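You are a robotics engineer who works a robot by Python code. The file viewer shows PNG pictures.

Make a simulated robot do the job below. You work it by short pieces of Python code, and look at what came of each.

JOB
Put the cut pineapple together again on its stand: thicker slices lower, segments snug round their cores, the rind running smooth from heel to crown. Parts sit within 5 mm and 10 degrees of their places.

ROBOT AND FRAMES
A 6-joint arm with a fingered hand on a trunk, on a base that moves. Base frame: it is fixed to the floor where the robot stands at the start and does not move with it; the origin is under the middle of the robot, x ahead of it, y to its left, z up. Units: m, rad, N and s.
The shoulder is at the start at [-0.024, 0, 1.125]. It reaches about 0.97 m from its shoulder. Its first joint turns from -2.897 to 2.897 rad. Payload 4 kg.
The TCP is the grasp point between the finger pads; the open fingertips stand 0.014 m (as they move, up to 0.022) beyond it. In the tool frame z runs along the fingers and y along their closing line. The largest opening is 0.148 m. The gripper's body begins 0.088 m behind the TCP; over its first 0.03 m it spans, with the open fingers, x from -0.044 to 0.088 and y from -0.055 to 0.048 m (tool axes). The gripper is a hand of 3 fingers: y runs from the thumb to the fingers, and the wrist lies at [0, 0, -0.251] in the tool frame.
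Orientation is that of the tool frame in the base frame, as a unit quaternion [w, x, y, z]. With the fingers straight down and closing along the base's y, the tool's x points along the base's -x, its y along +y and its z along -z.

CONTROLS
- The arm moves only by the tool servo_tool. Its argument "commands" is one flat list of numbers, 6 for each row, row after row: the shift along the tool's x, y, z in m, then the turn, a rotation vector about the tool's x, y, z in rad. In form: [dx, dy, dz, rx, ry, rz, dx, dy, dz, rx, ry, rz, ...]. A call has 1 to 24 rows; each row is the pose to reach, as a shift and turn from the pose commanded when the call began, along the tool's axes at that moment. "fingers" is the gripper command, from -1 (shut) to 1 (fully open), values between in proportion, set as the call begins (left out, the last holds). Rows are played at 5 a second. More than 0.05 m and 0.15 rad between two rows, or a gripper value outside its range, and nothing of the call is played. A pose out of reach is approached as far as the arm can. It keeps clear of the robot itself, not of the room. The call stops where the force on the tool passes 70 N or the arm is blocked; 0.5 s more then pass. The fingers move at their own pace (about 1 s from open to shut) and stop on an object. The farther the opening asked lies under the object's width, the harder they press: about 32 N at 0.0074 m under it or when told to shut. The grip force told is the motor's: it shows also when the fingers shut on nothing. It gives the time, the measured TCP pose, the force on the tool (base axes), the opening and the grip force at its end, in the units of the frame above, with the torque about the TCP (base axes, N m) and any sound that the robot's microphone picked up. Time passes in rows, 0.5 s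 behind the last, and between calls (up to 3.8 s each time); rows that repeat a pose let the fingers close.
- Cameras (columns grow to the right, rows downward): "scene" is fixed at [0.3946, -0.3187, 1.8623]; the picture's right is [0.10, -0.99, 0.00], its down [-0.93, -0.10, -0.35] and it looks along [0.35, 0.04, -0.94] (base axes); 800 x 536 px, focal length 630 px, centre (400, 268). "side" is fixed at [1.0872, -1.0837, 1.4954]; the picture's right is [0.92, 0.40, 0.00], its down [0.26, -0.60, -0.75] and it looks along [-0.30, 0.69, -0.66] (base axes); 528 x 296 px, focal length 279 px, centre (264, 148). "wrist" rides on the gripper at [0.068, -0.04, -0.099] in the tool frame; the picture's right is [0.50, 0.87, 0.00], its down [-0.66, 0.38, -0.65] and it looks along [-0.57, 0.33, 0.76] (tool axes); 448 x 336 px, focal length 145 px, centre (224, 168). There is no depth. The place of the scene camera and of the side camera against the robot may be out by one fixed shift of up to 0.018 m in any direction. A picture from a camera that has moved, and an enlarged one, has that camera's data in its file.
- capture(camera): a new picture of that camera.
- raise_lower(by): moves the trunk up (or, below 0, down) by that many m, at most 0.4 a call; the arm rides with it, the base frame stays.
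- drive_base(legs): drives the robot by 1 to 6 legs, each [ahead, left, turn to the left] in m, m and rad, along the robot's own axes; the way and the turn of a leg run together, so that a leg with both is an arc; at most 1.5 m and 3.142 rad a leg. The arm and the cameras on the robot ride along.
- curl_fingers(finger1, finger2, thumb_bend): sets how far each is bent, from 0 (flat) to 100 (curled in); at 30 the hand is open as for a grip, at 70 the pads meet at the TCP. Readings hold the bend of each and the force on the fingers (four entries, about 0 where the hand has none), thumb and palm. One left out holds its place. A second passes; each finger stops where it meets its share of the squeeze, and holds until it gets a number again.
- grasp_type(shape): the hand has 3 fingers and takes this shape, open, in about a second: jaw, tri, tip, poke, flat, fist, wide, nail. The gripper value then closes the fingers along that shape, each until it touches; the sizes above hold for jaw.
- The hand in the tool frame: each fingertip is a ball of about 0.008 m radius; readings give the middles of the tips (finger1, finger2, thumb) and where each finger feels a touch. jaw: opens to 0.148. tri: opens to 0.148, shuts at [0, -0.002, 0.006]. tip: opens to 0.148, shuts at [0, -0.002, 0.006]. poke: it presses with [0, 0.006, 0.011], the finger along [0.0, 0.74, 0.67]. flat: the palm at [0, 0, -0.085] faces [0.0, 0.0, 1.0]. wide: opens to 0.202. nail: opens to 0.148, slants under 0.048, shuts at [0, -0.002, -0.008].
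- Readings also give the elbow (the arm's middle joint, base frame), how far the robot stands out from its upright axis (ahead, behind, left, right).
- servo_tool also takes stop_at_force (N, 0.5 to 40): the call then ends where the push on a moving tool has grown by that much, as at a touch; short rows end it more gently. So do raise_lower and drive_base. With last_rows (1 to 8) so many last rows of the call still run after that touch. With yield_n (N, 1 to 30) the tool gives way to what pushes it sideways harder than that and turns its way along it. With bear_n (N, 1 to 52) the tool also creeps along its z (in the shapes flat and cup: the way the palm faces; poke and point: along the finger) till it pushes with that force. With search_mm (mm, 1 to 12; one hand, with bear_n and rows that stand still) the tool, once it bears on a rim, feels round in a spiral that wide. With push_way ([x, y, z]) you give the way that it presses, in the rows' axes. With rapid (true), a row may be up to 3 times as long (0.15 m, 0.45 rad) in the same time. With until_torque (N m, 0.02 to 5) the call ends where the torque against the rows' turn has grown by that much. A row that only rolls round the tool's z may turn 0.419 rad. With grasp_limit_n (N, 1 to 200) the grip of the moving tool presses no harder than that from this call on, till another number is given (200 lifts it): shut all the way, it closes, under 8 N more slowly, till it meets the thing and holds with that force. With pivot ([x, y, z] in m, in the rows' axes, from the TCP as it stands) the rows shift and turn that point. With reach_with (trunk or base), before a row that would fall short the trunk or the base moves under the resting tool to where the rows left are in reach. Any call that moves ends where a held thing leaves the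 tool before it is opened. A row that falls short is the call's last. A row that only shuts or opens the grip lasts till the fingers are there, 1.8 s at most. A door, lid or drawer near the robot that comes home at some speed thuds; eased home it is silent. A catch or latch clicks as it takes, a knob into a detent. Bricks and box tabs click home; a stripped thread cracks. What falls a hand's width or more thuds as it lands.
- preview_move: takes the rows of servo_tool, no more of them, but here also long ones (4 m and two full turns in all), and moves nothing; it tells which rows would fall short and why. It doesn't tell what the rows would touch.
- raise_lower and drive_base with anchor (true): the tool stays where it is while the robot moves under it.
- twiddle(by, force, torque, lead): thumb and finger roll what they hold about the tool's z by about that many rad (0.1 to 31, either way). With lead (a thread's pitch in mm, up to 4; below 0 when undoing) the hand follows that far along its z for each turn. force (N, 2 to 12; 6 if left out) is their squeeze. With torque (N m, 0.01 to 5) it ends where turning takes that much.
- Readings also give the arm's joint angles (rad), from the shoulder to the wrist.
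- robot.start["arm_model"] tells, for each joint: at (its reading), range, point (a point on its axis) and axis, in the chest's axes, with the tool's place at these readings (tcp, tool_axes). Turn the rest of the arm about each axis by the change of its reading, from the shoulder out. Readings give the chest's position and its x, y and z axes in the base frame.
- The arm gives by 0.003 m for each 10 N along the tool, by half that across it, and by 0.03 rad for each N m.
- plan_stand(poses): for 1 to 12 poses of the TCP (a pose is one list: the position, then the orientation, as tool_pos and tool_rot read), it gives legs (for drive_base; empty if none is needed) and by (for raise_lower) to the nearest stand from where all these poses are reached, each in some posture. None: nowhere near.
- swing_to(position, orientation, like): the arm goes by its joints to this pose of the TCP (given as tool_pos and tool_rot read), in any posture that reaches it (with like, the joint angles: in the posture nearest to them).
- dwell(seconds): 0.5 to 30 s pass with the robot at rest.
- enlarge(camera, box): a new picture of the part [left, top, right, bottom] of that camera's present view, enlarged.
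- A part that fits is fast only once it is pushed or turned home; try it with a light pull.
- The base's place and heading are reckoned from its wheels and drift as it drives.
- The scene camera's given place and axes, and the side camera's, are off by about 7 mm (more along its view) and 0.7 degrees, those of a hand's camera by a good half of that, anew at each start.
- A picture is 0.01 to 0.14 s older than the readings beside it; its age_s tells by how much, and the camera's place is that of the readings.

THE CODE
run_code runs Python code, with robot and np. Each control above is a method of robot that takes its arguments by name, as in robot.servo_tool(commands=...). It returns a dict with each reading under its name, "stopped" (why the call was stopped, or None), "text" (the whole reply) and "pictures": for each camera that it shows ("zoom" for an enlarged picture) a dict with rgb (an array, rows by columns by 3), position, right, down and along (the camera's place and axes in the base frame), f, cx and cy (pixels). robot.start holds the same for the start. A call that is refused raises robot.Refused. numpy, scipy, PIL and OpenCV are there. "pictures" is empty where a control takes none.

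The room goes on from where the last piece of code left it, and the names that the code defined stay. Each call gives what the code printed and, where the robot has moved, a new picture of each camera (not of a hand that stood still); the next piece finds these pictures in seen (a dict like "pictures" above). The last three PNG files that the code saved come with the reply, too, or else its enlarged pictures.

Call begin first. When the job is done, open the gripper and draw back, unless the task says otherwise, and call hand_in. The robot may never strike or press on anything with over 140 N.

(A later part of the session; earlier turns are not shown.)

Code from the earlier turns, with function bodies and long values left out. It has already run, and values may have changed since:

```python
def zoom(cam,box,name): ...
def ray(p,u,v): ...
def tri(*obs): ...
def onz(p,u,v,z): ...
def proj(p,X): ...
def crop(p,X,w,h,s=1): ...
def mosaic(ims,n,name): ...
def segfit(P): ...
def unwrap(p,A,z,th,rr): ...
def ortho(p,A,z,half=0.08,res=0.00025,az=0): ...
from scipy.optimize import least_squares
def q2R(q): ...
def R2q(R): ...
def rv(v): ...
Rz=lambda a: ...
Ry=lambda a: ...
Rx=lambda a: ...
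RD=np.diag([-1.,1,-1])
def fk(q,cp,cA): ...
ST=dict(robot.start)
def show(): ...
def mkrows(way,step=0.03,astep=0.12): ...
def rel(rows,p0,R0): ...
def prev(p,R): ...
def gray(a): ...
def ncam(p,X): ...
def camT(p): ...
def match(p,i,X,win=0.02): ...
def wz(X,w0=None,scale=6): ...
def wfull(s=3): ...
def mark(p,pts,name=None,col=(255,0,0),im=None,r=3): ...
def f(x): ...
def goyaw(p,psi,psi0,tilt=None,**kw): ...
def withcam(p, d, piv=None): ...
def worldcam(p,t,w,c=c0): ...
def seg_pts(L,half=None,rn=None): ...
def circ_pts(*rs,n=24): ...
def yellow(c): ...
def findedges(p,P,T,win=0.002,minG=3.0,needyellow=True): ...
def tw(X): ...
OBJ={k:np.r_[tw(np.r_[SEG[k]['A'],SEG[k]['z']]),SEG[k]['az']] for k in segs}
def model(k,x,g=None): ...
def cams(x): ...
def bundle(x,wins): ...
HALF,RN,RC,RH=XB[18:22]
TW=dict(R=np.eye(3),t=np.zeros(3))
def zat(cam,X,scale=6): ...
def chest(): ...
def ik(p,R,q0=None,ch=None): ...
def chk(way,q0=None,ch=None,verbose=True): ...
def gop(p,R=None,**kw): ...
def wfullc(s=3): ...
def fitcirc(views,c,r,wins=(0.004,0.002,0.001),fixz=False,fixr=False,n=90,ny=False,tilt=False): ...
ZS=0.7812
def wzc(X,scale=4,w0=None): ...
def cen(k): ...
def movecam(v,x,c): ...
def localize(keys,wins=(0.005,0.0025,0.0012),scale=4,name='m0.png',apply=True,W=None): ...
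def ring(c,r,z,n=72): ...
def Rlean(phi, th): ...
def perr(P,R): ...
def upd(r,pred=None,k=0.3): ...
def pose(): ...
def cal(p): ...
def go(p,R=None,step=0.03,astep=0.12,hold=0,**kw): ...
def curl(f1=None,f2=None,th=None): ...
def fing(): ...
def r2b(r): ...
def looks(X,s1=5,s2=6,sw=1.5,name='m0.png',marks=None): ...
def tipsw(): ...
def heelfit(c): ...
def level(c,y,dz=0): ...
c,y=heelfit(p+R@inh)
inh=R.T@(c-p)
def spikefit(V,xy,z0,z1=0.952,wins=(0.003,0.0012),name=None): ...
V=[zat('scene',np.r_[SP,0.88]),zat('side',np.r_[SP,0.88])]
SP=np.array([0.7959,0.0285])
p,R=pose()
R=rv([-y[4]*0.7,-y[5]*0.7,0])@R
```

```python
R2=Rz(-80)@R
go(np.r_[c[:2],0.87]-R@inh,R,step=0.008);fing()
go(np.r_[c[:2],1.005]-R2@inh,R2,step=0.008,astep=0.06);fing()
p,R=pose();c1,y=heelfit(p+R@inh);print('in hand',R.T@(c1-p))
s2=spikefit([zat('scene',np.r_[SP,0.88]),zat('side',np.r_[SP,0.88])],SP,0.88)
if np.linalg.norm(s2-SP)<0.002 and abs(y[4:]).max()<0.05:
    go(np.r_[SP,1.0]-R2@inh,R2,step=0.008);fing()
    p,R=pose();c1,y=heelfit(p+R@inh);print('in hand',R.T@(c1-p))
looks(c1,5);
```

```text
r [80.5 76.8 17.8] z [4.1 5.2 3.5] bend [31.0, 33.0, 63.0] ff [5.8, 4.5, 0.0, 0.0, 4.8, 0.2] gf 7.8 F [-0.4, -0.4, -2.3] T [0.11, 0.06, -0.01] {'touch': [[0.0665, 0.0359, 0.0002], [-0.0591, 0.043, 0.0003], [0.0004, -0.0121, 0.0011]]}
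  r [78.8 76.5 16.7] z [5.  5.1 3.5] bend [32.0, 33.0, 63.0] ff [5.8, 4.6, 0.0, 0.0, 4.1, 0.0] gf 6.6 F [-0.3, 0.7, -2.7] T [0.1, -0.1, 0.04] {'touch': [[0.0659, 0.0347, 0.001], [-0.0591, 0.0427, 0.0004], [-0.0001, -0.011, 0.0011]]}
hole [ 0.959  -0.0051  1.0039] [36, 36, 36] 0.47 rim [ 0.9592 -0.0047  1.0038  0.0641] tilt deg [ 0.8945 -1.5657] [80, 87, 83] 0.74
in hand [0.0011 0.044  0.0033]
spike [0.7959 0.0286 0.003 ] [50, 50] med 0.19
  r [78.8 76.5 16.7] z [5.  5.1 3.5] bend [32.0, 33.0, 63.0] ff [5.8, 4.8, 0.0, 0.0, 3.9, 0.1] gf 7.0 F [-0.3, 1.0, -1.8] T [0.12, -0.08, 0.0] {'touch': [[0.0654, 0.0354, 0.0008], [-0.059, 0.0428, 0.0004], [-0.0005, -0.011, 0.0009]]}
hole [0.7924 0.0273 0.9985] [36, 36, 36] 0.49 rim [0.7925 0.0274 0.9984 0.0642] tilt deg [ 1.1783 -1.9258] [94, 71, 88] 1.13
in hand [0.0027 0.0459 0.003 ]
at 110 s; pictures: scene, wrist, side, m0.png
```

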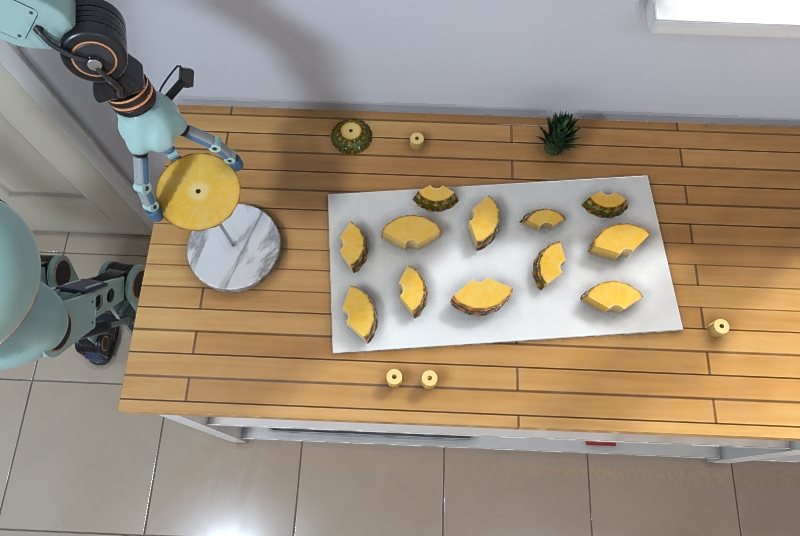

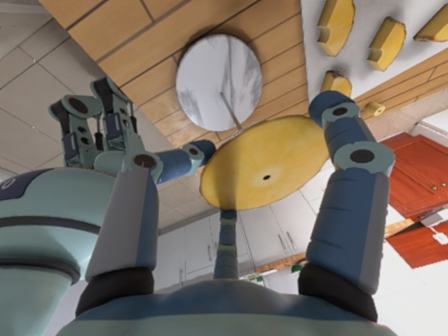

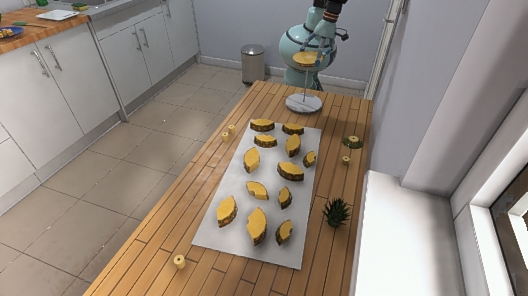

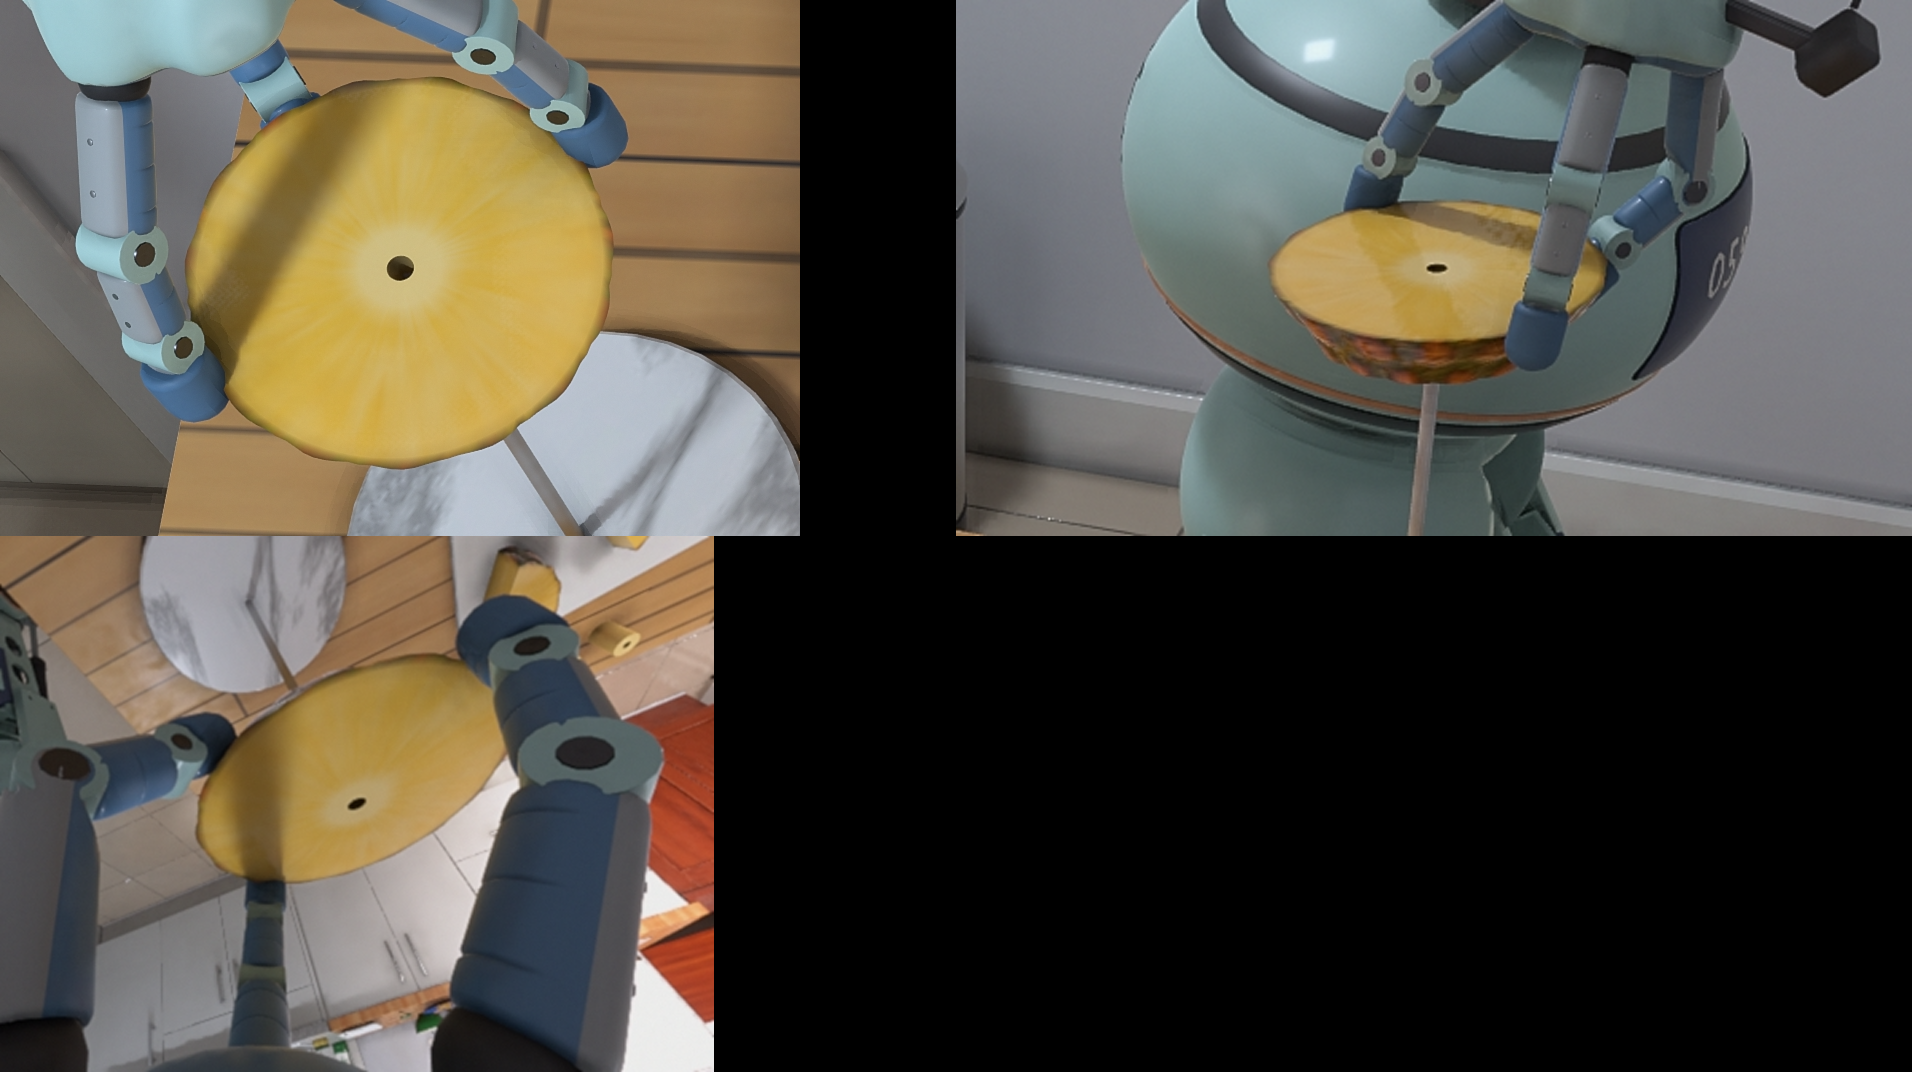

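```python
def heelfit(c):
    V=[zat('scene',c,6),zat('side',c,6)]
    x,n_,e_=fitcirc(V,c,RH,wins=(0.004,0.002,0.001),fixr=True,n=36)
    y,n2,e2=fitcirc(V+[wzc(c,1.5)],x[:3],0.0638,wins=(0.004,0.002),n=120,ny=True,tilt=True)
    y2,_,_=fitcirc(V,x[:3],0.0638,wins=(0.004,0.002),n=120,ny=True,tilt=True)
    print('hole',x[:3],'off mm',np.round((x[:2]-SP)*1000,1),round(e_,2),'tilt deg',np.degrees(y[4:]),np.degrees(y2[4:]))
    return x[:3],(y+y2)/2
c,y=heelfit(c1)
for it in range(2):
    P,Q=level(c,y);P=P+np.r_[SP,0.993]-c
    go(P,Q,step=0.002,astep=0.01,hold=1)
    c,y=heelfit(np.r_[SP,0.993])
fing()
```

```text
hole [0.7925 0.0273 0.9983] off mm [-3.4 -1.2] 0.37 tilt deg [ 1.2038 -1.868 ] [ 1.8573 -3.7491]
hole [0.7965 0.028  0.9936] off mm [ 0.6 -0.5] 0.29 tilt deg [0.1709 0.7989] [ 0.4781 -0.9807]
hole [0.7966 0.0288 0.9928] off mm [0.7 0.3] 0.26 tilt deg [-0.32    0.8777] [ 0.2926 -1.0366]
  r [78.8 76.5 16.7] z [5.  5.1 3.5] bend [32.0, 33.0, 63.0] ff [5.7, 4.9, 0.0, 0.0, 4.1, 0.0] gf 7.2 F [-0.4, 0.2, -2.0] T [0.1, -0.06, -0.03] {'touch': [[0.0662, 0.034, 0.0013], [-0.0589, 0.043, 0.0004], [-0.0003, -0.0113, 0.0009]]}
at 112 s; pictures: scene, wrist, side, 423_zoom.png, 424_zoom.png, 426_zoom.png
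```

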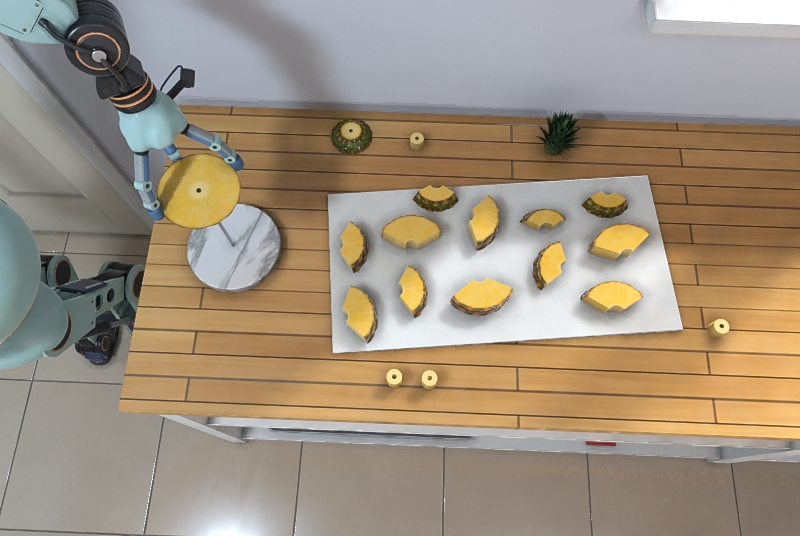

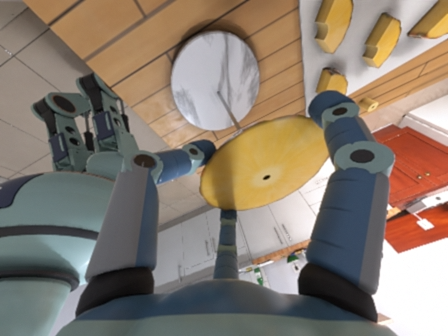

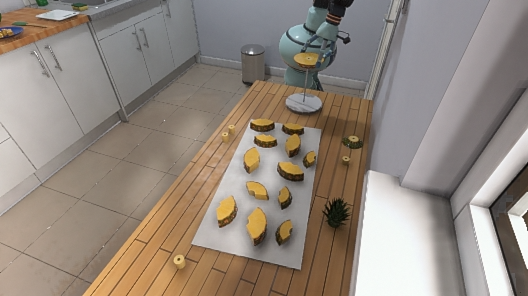

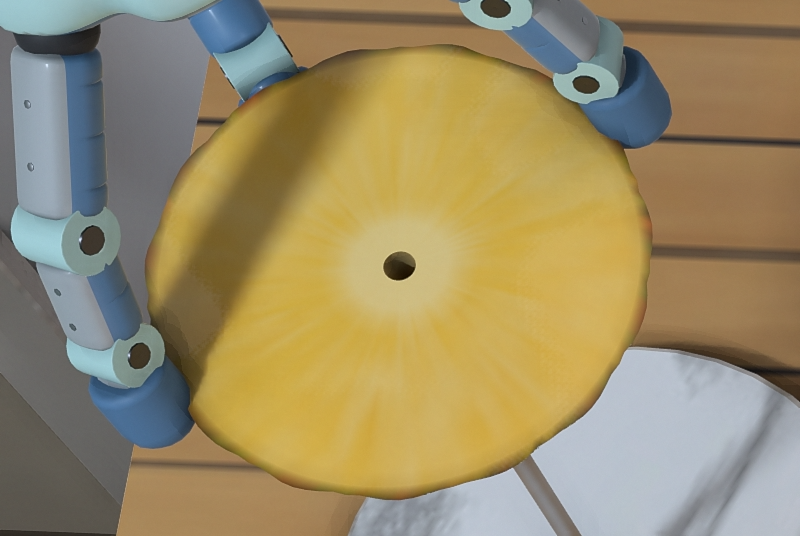

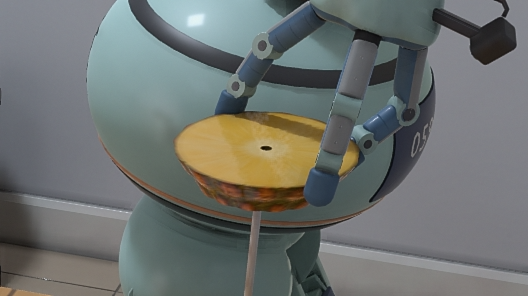

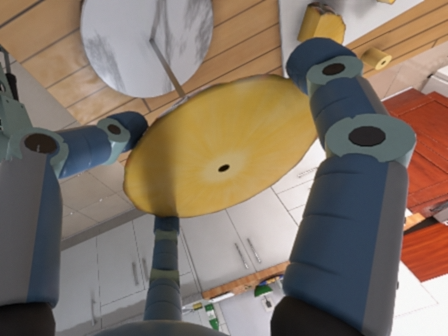

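```python
def stepdown(p,R,dz,n,base,lim=1.3,**kw):
    for i in range(1,n+1):
        r=go(p-[0,0,dz*i],R,step=0.002 if dz<0.006 else 0.004,hold=4,**kw)
        F=np.array(r.get('mean force',r['wrist_force']))-base
        print(i,'z %.4f'%pose()[0][2],'dF',np.round(F,1),r['finger forces'])
        if r['stopped'] or np.linalg.norm(F)>lim:return False
    return True
p,R=pose();p=p-[0.0005,0.0002,0]
ok=stepdown(p,R,0.004,10,np.array([0,0,-2.45]))
c,y=heelfit(np.r_[SP,c[2]+pose()[0][2]-p[2]])
looks(c,5);
```

```text
1 z 0.9788 dF [-0.3 -0.1 -0.1] [5.7, 4.8, 0.0, 0.1, 4.0, 0.1]
2 z 0.9747 dF [ 0.2 -0.1 -0.3] [5.7, 4.8, 0.0, 0.0, 4.0, 0.0]
3 z 0.9708 dF [-0.1  0.1 -0.3] [5.8, 4.9, 0.0, 0.0, 3.9, 0.0]
4 z 0.9670 dF [-0.3 -0.4 -0.2] [5.6, 4.8, 0.0, 0.0, 3.8, 0.0]
5 z 0.9630 dF [ 0.1  0.2 -0. ] [5.7, 4.8, 0.0, 0.0, 4.0, 0.0]
6 z 0.9587 dF [-0.4 -0.1  0.1] [5.7, 4.8, 0.1, 0.0, 3.9, 0.1]
7 z 0.9548 dF [-0.1 -0.  -0.2] [5.7, 4.8, 0.0, 0.0, 4.0, 0.1]
8 z 0.9509 dF [0.2 0.2 0.1] [5.7, 4.8, 0.1, 0.1, 4.0, 0.0]
9 z 0.9471 dF [-0.3 -0.3 -0. ] [5.7, 4.7, 0.1, 0.0, 3.9, 0.0]
10 z 0.9430 dF [ 0.2  0.2 -0.1] [5.7, 4.8, 0.0, 0.0, 3.9, 0.0]
hole [0.7955 0.0285 0.9533] off mm [-0.4  0. ] 0.54 tilt deg [ 0.059  -0.0328] [ 0.4217 -1.1793]
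at 126 s; pictures: scene, wrist, side, m0.png
```

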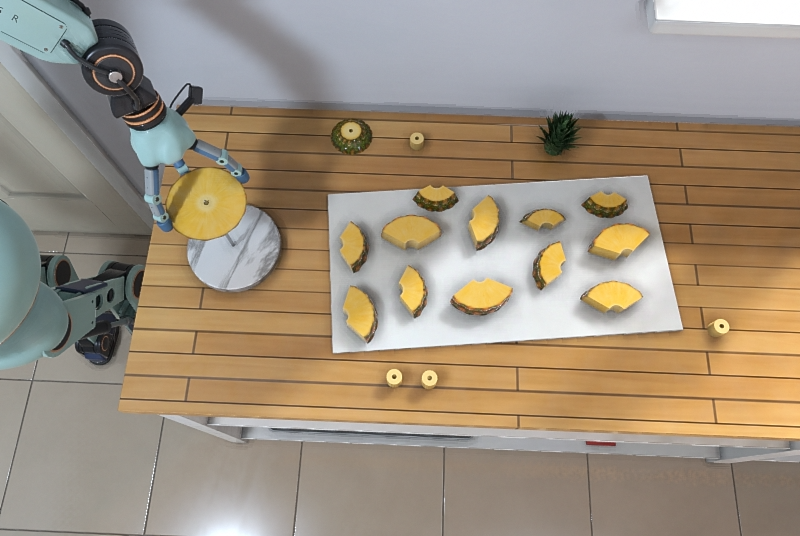

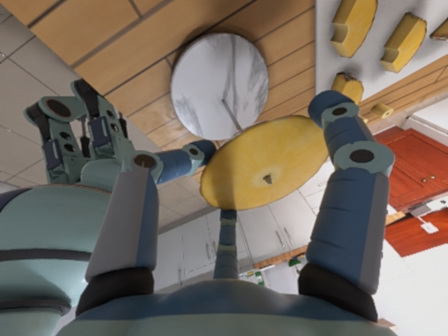

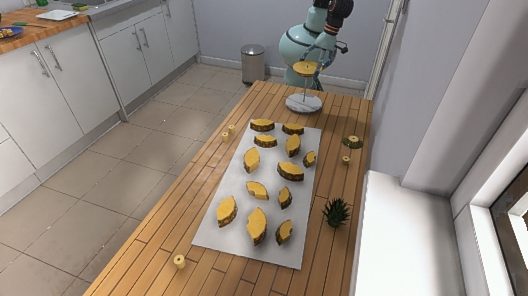

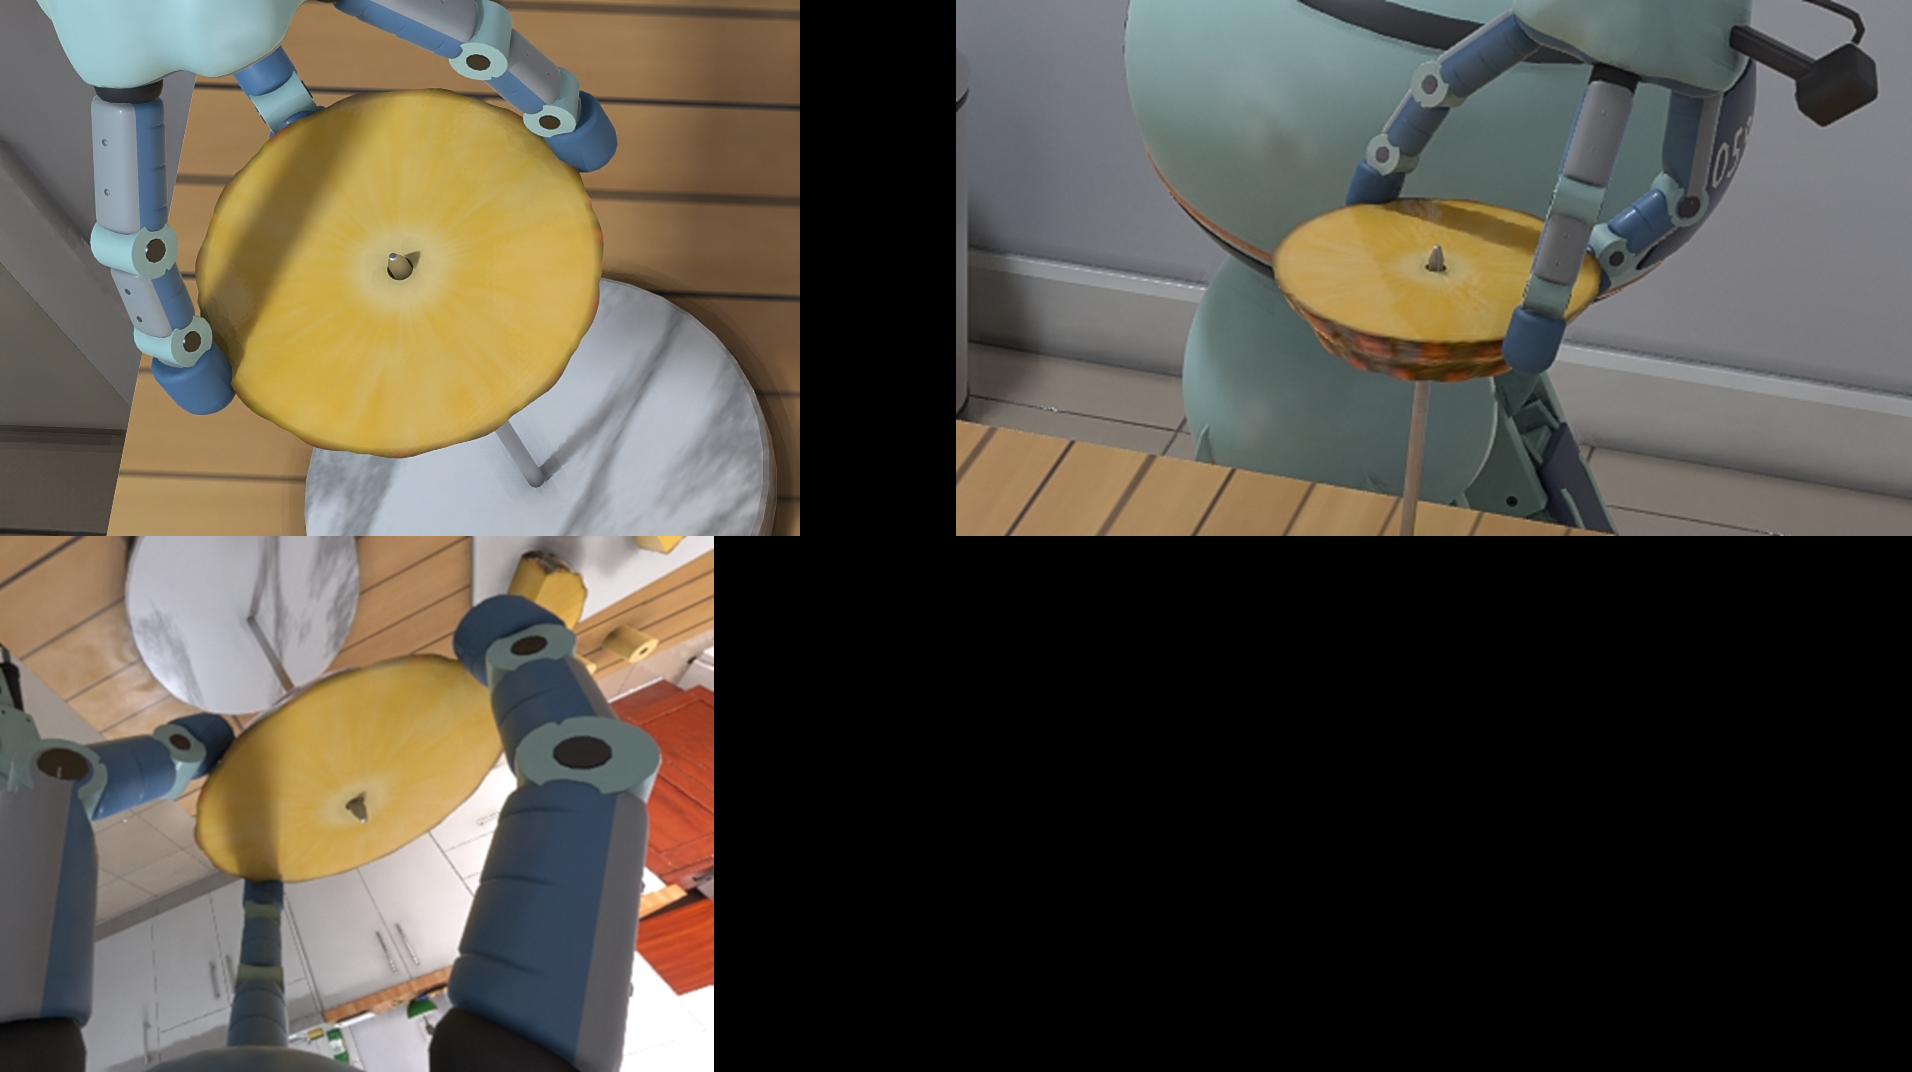

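```python
p,R=pose();dzc=c[2]-p[2]
ok=stepdown(p,R,0.01,14,np.array([0,0,-2.45]),lim=2.0)
c,y=heelfit(np.r_[SP,dzc+pose()[0][2]]);print(tipsw()[:,2]-ZS)
looks(c+[0,0,0.05],4,5);
```

```text
1 z 0.9332 dF [-0.3 -0.2 -0.1] [5.7, 4.8, 0.0, 0.1, 3.9, 0.0]
2 z 0.9233 dF [-0.2  0.1  0.2] [5.6, 4.9, 0.0, 0.0, 3.9, 0.0]
3 z 0.9128 dF [ 0.3 -0.2 -0.2] [5.7, 4.9, 0.0, 0.0, 3.9, 0.1]
4 z 0.9031 dF [ 0.2 -0.  -0.1] [5.7, 5.0, 0.1, 0.0, 3.9, 0.0]
5 z 0.8932 dF [-0.1 -0.3  0.1] [5.7, 4.9, 0.1, 0.0, 3.8, 0.1]
6 z 0.8826 dF [ 0.2  0.2 -0.2] [5.7, 4.9, 0.0, 0.0, 3.7, 0.0]
7 z 0.8732 dF [ 0.1 -0.2  0.2] [5.7, 4.9, 0.1, 0.1, 3.9, 0.0]
8 z 0.8627 dF [ 0.1 -0.1 -0.1] [5.7, 4.9, 0.1, 0.0, 3.7, 0.0]
9 z 0.8528 dF [-0.2  0.1 -0. ] [5.6, 4.9, 0.1, 0.0, 3.6, 0.1]
10 z 0.8429 dF [-0.1  0.  -0.4] [5.8, 4.9, 0.1, 0.0, 3.7, 0.0]
11 z 0.8330 dF [-0.2  0.1 -0.6] [5.7, 4.9, 0.1, 0.1, 3.8, 0.0]
12 z 0.8233 dF [-0.  -0.1  0.1] [5.7, 4.9, 0.1, 0.1, 3.7, 0.0]
13 z 0.8129 dF [0.1 0.3 0.1] [5.6, 4.9, 0.0, 0.1, 3.6, 0.0]
14 z 0.8029 dF [-0.1  0.3  0.2] [5.7, 4.9, 0.0, 0.1, 3.6, 0.1]
hole [0.7956 0.0275 0.8126] off mm [-0.3 -1. ] 0.33 tilt deg [ 1.076  -1.0563] [ 2.1599 -2.9845]
[0.0269 0.0283 0.0144]
at 147 s; pictures: scene, wrist, side, m0.png
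```

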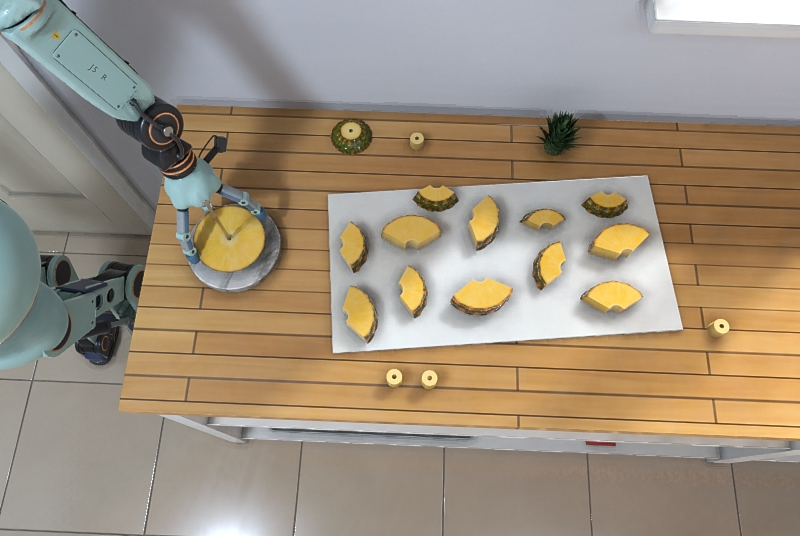

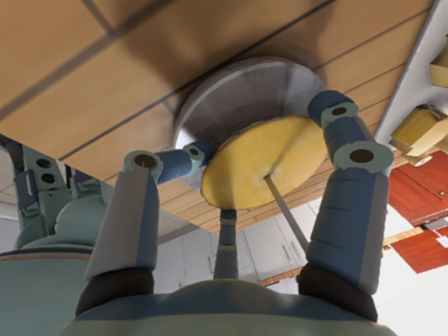

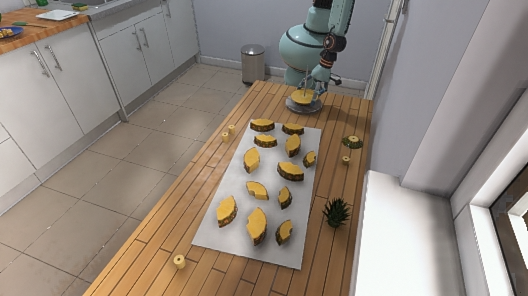

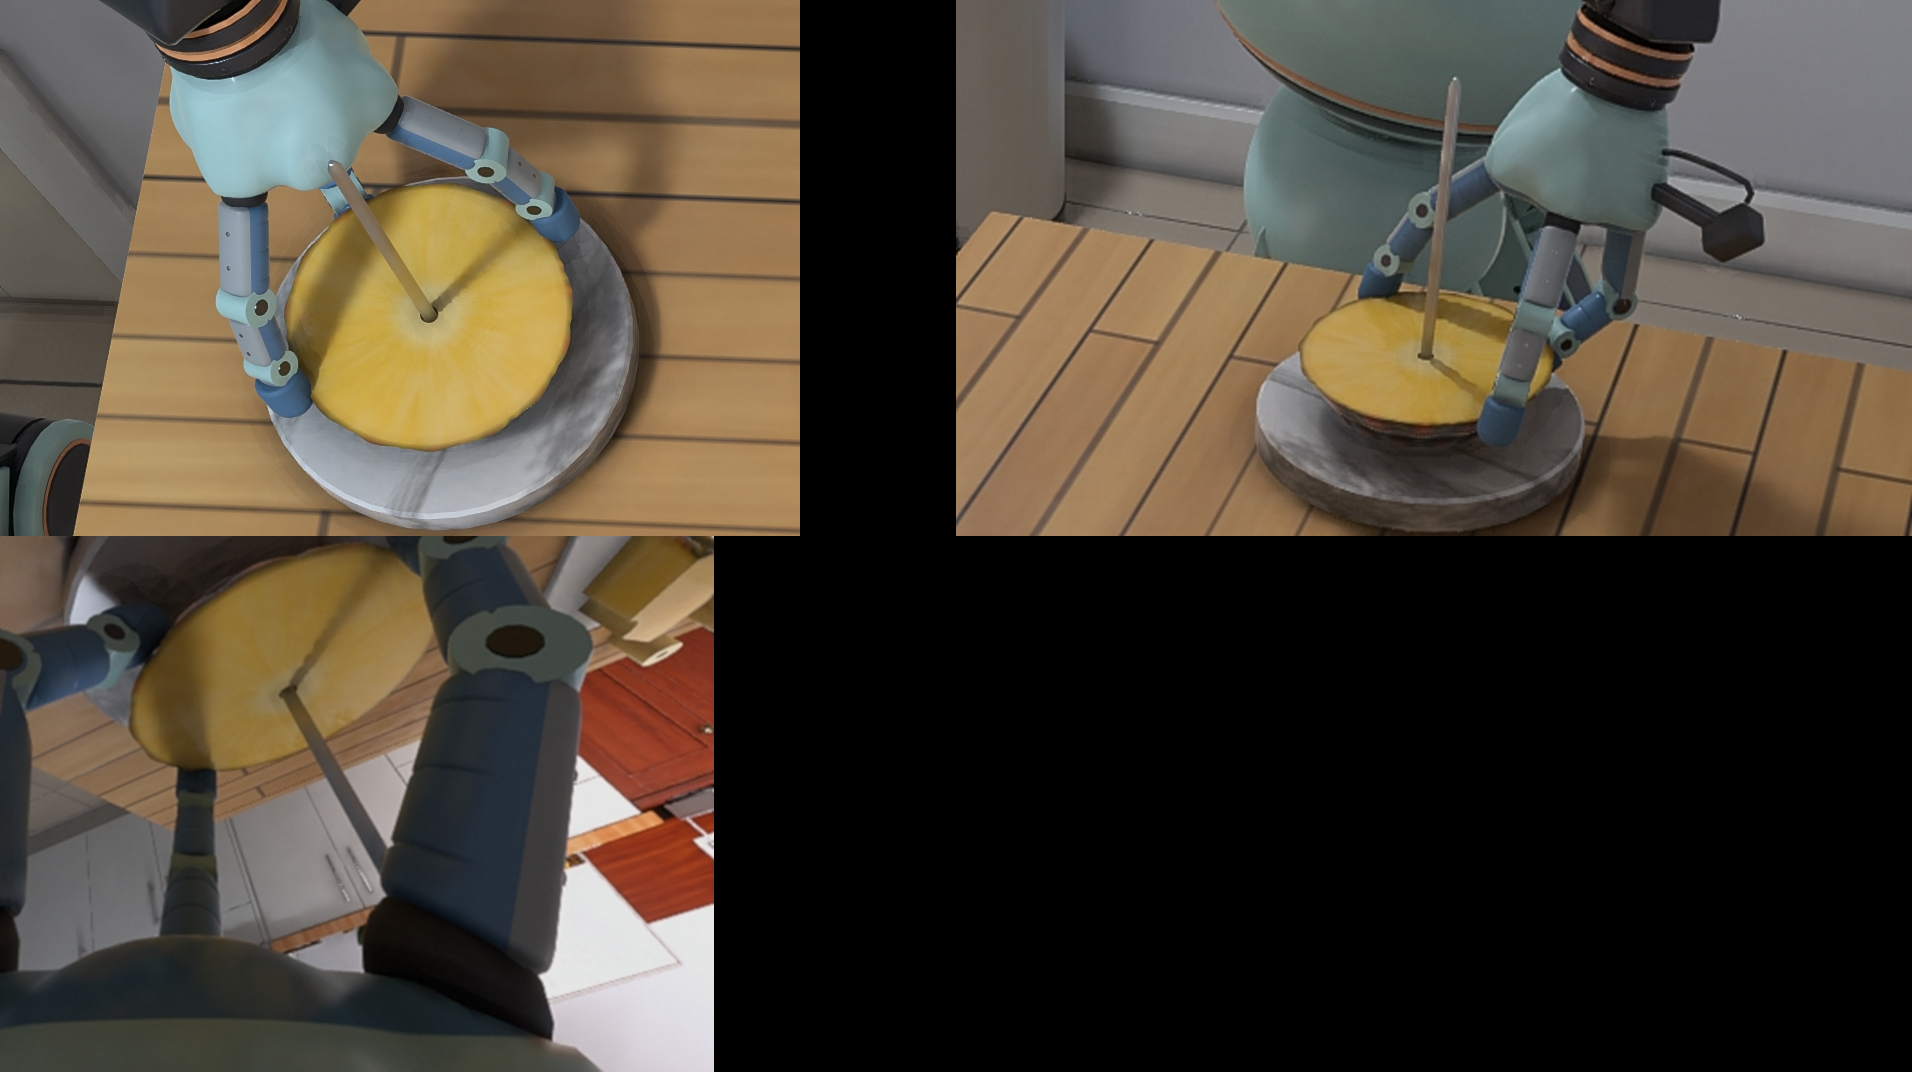

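```python
p,R=pose()
ok=stepdown(p,R,0.0015,4,np.array([0,0,-2.45]),lim=1.5)
print(tipsw()[:,2]-ZS)
curl(22,22,None);print(tipsw()-np.r_[SP,ZS])
u=np.array([np.cos(np.radians(40)),np.sin(np.radians(40)),0])
curl(16,16,None);print(tipsw()-np.r_[SP,ZS])
p,R=pose();go(p+0.018*u+[0,0,0.002],R,step=0.004,stop_at_force=3);fing();print(tipsw()-np.r_[SP,ZS])
looks(np.r_[SP,0.83],4,5);
```

```text
1 z 0.8014 dF [-0.1  0.1  0.2] [5.7, 4.8, 0.0, 0.0, 3.6, 0.0]
2 z 0.7996 dF [-0.2  0.2 -0.3] [5.6, 4.9, 0.1, 0.1, 3.6, 0.1]
3 z 0.7987 dF [0.2 0.  0.2] [5.7, 4.9, 0.0, 0.0, 3.6, 0.0]
4 z 0.7972 dF [0.1 0.8 1. ] [5.5, 5.1, 0.0, 0.1, 3.8, 0.1]
[0.0216 0.0224 0.0087]
  r [91.5 89.7 24.3] z [1.  2.1 3.6] bend [23.0, 23.0, 59.0] ff [0.1, 0.0, 0.1, 0.0, 2.1, 0.0] gf 1.5 F [-0.4, 0.0, 2.5] T [0.02, 0.01, 0.01] {'touch': [None, None, [-0.0034, -0.0238, 0.0118]]}
[[ 0.0556 -0.0574  0.0271]
 [-0.053   0.0573  0.0275]
 [ 0.0489  0.0446  0.0056]]
  r [98.  97.6 22. ] z [-1.9 -3.   0.7] bend [16.0, 16.0, 59.0] ff [0.0, 0.1, 0.0, 0.0, 0.1, 0.0] gf 0.2 F [0.1, 0.1, -0.2] T [-0.02, 0.0, -0.04] {}
[[ 0.0506 -0.0644  0.0326]
 [-0.0577  0.0658  0.0321]
 [ 0.0481  0.0436  0.009 ]]
  r [98.  97.6 20.1] z [-1.9 -3.   2.8] bend [16.0, 16.0, 61.0] ff [0.1, 0.0, 0.0, 0.1, 0.0, 0.0] gf 0.0 F [0.3, -0.5, 0.2] T [0.0, 0.02, -0.02] {}
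[[ 0.0645 -0.0536  0.0348]
 [-0.0438  0.0766  0.0343]
 [ 0.06    0.053   0.0098]]
at 155 s; pictures: scene, wrist, side, m0.png
```

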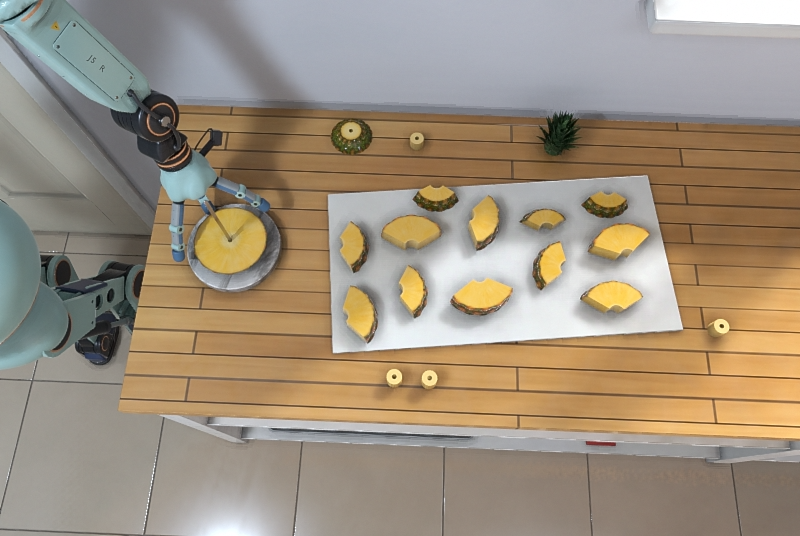

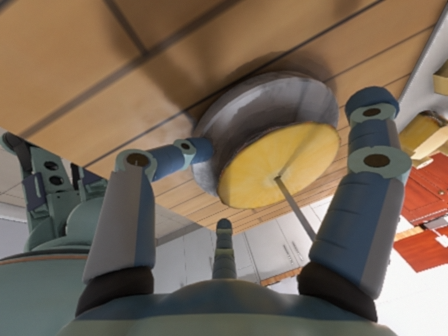

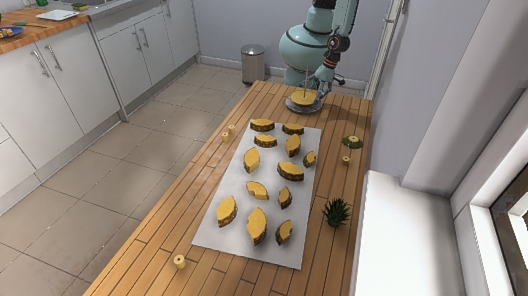

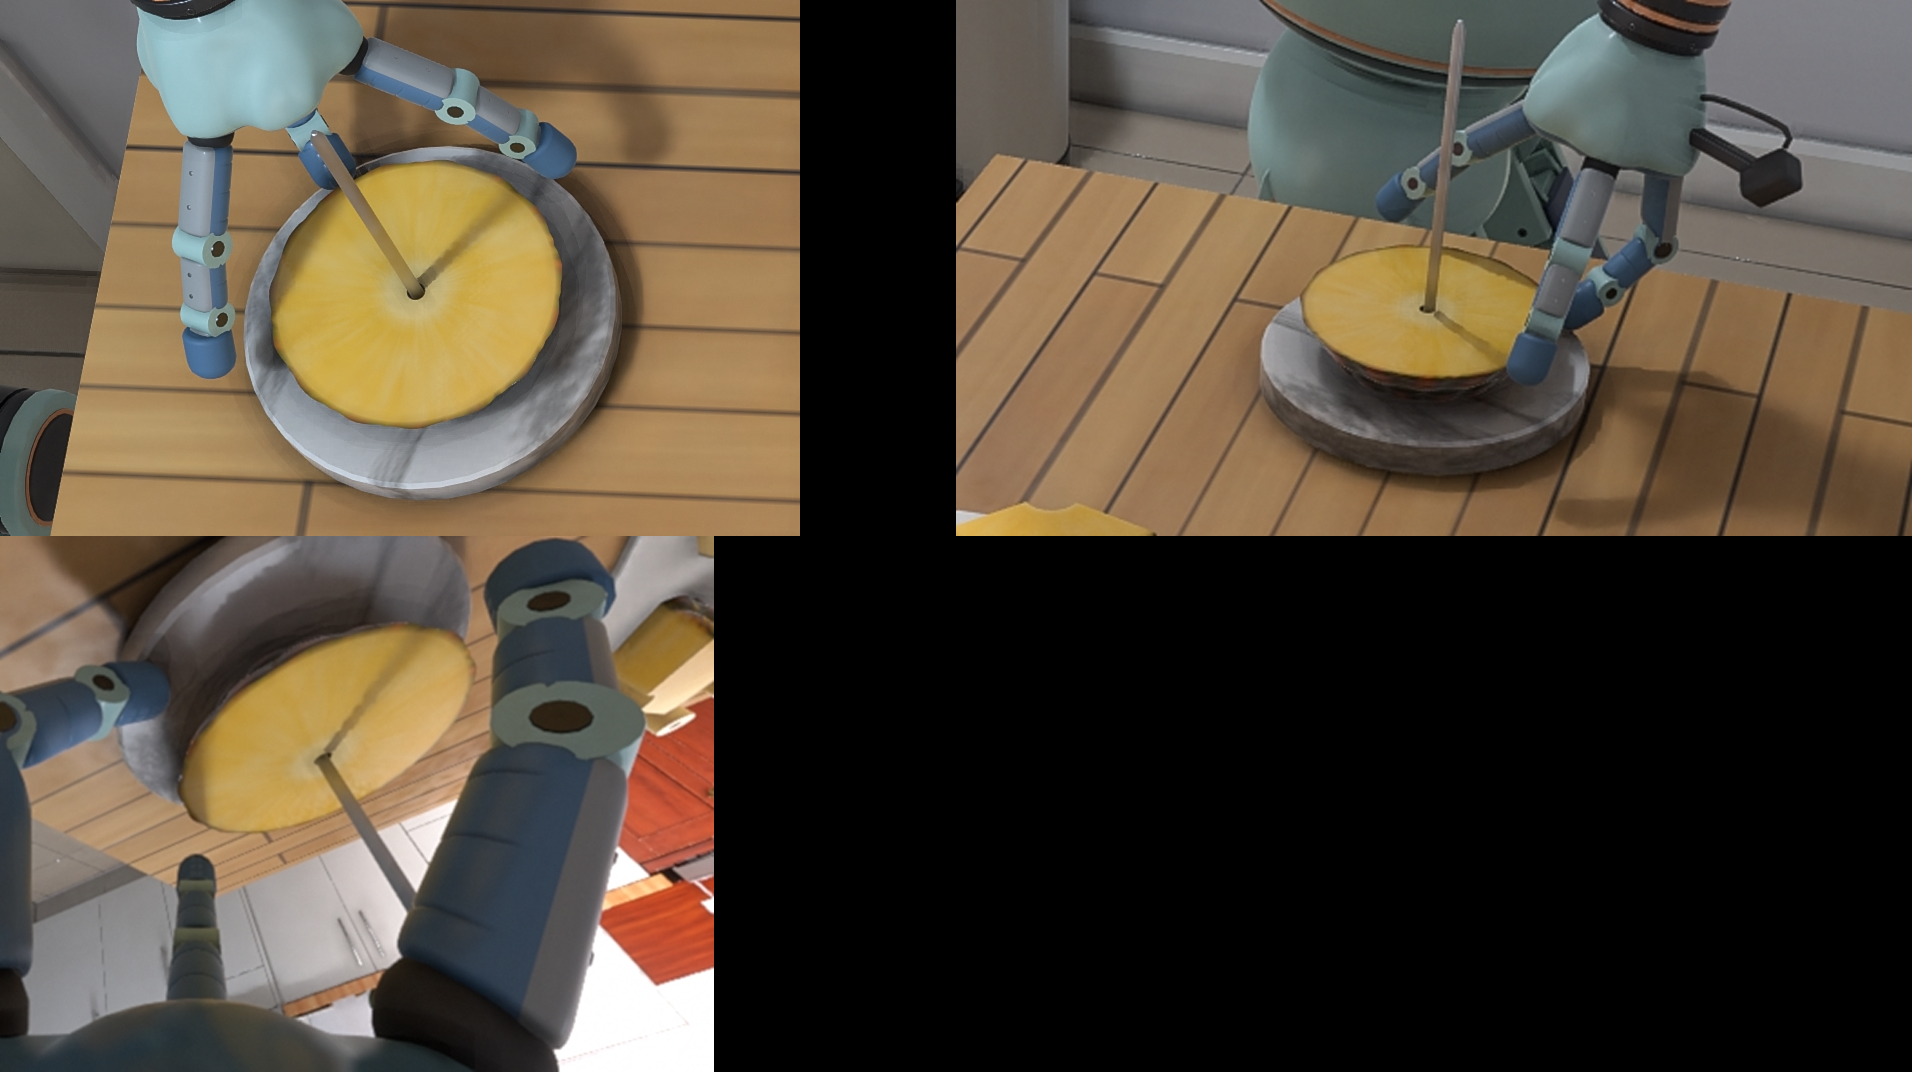

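```python
p,R=pose();go(p+0.015*u+[0,0,0.03],R,step=0.006);go(p+0.04*u+[0,0,0.24],R,step=0.03)
upd(robot.grasp_type(shape='jaw'))
gop([0.86,-0.02,1.06],Rz(-170)@RD)
c,y=heelfit(np.r_[SP,0.807]);OBJ['heel'][:3]=c
def basew():
    x,y,h=ST['robot x, y, heading'];return (TW['R']@[x,y,0]+TW['t'])[:2],h+np.arctan2(TW['R'][1,0],TW['R'][0,0])
def driveto(xy,hd,**kw):
    b,h=basew();d=np.array(xy)-b;dh=np.radians(hd)-h;legs=[]
    if np.linalg.norm(d)>0.004:legs.append([float(np.cos(h)*d[0]+np.sin(h)*d[1]),float(-np.sin(h)*d[0]+np.cos(h)*d[1]),0])
    if abs(dh)>0.02:legs.append([0,0,float(dh)])
    r=upd(robot.drive_base(legs=legs,**kw),k=1);print('base',basew(),'tool',pose()[0]);return r
print(basew())
r=driveto([0.79,0.47],40,anchor=True);show();print(chest()[0],ST['stands out'])
```

```text
hole [0.7948 0.0269 0.8067] off mm [-1.1 -1.6] 0.25 tilt deg [-0.6371 -0.5591] [-0.8486 -0.4866]
(array([0.752 , 0.5068]), np.float64(-0.005141578198195579))
base (array([0.7909, 0.4709]), np.float64(0.6858584218018043)) tool [ 0.8534 -0.0194  1.0598]
t 169.9 p [ 0.8534 -0.0194  1.0598] z [ 0.0023 -0.0038 -1.    ] y [ 0.1673 -0.9859  0.0042] F [0.1, 0.3, 0.4] w 0.1469 gf 0.1 bend [30.0, 30.0, 30.0] q [2.128, 0.426, 0.0, 1.768, 0.136, 1.018, -0.113]
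[0.7481 0.4363 1.1275] [0.26, 0.353, 0.358, 0.503]
at 170 s; pictures: scene, wrist, side, 486_zoom.png, 487_zoom.png, 489_zoom.png
```

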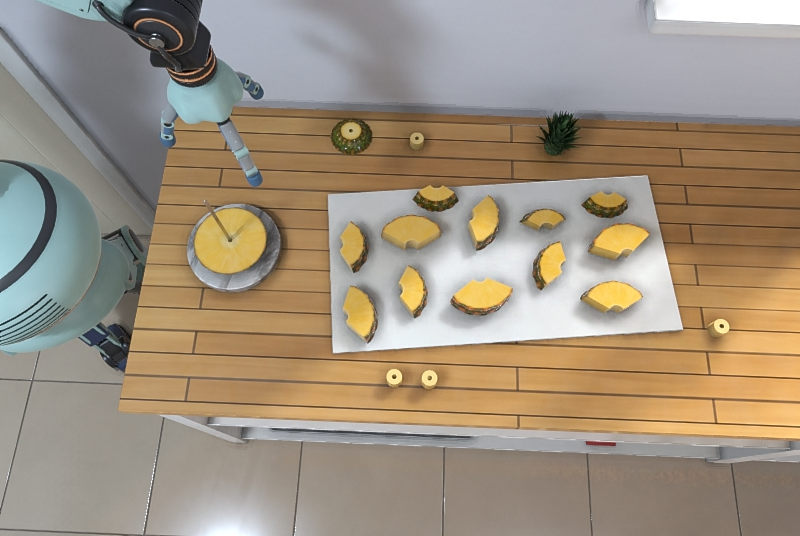

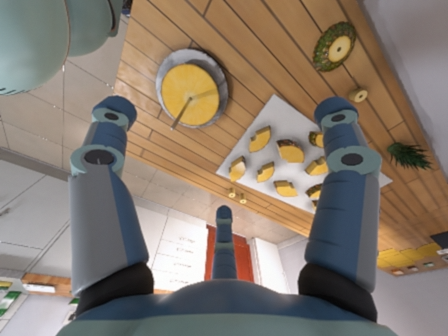

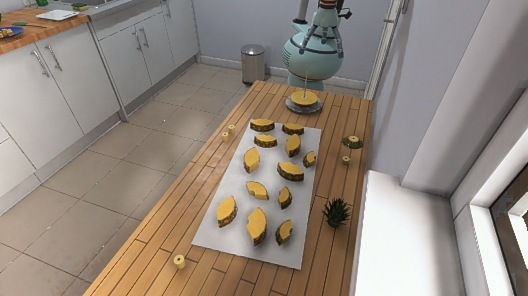

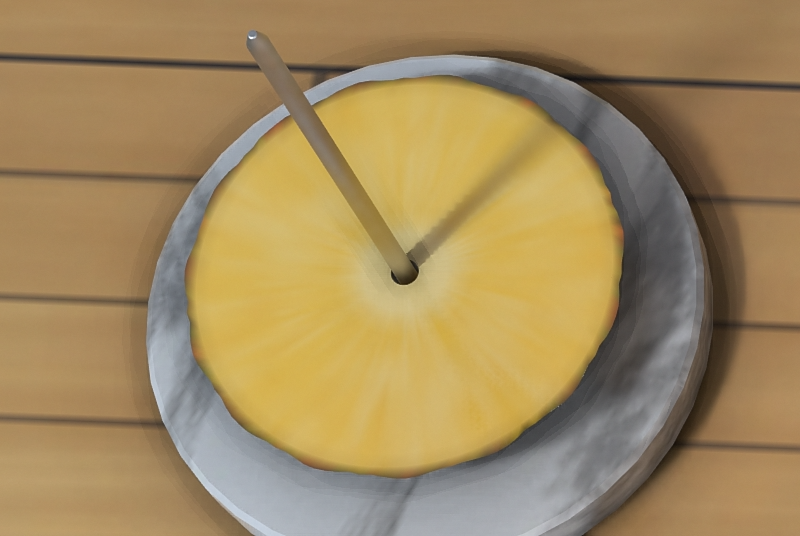

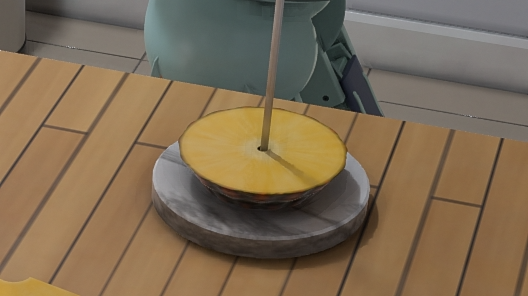

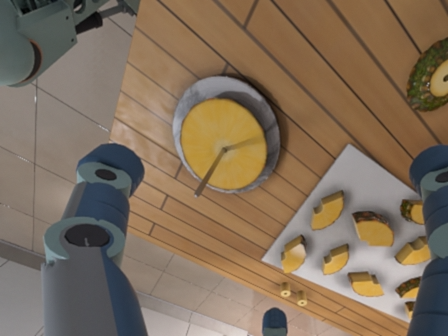

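```python
Rt,u=Rlean(184,8)
gop([0.96,-0.12,1.0],Rt);gop([0.97,-0.15,0.87],Rt);show()
localize(['a','b','k','c','d','e','top','cA','j'],wins=(0.008,0.004,0.002,0.0012));print(TW,pose()[0])
```

```text
t 174.4 p [ 0.9692 -0.1503  0.8693] z [ 0.1395  0.0086 -0.9902] y [0.9878 0.0684 0.1398] F [-0.7, 0.2, 0.5] w 0.1469 gf 0.2 bend [30.0, 30.0, 30.0] q [1.99, 1.037, 0.0, 1.248, 0.332, 0.908, -1.58]
loc [0.0038 0.0011 0.0006 0.0056] {'a': 27, 'b': 28, 'c': 36, 'd': 0, 'e': 0, 'top': 24, 'cA': 48, 'j': 26} med 0.22 inl 1.00
{'R': array([[ 1.    ,  0.0005,  0.    ],
       [-0.0005,  1.    ,  0.    ],
       [ 0.    ,  0.    ,  1.    ]]), 't': array([ 0.0012, -0.0021,  0.0006])} [ 0.973  -0.1493  0.8698]
at 174 s; pictures: scene, wrist, side, m0.png
```

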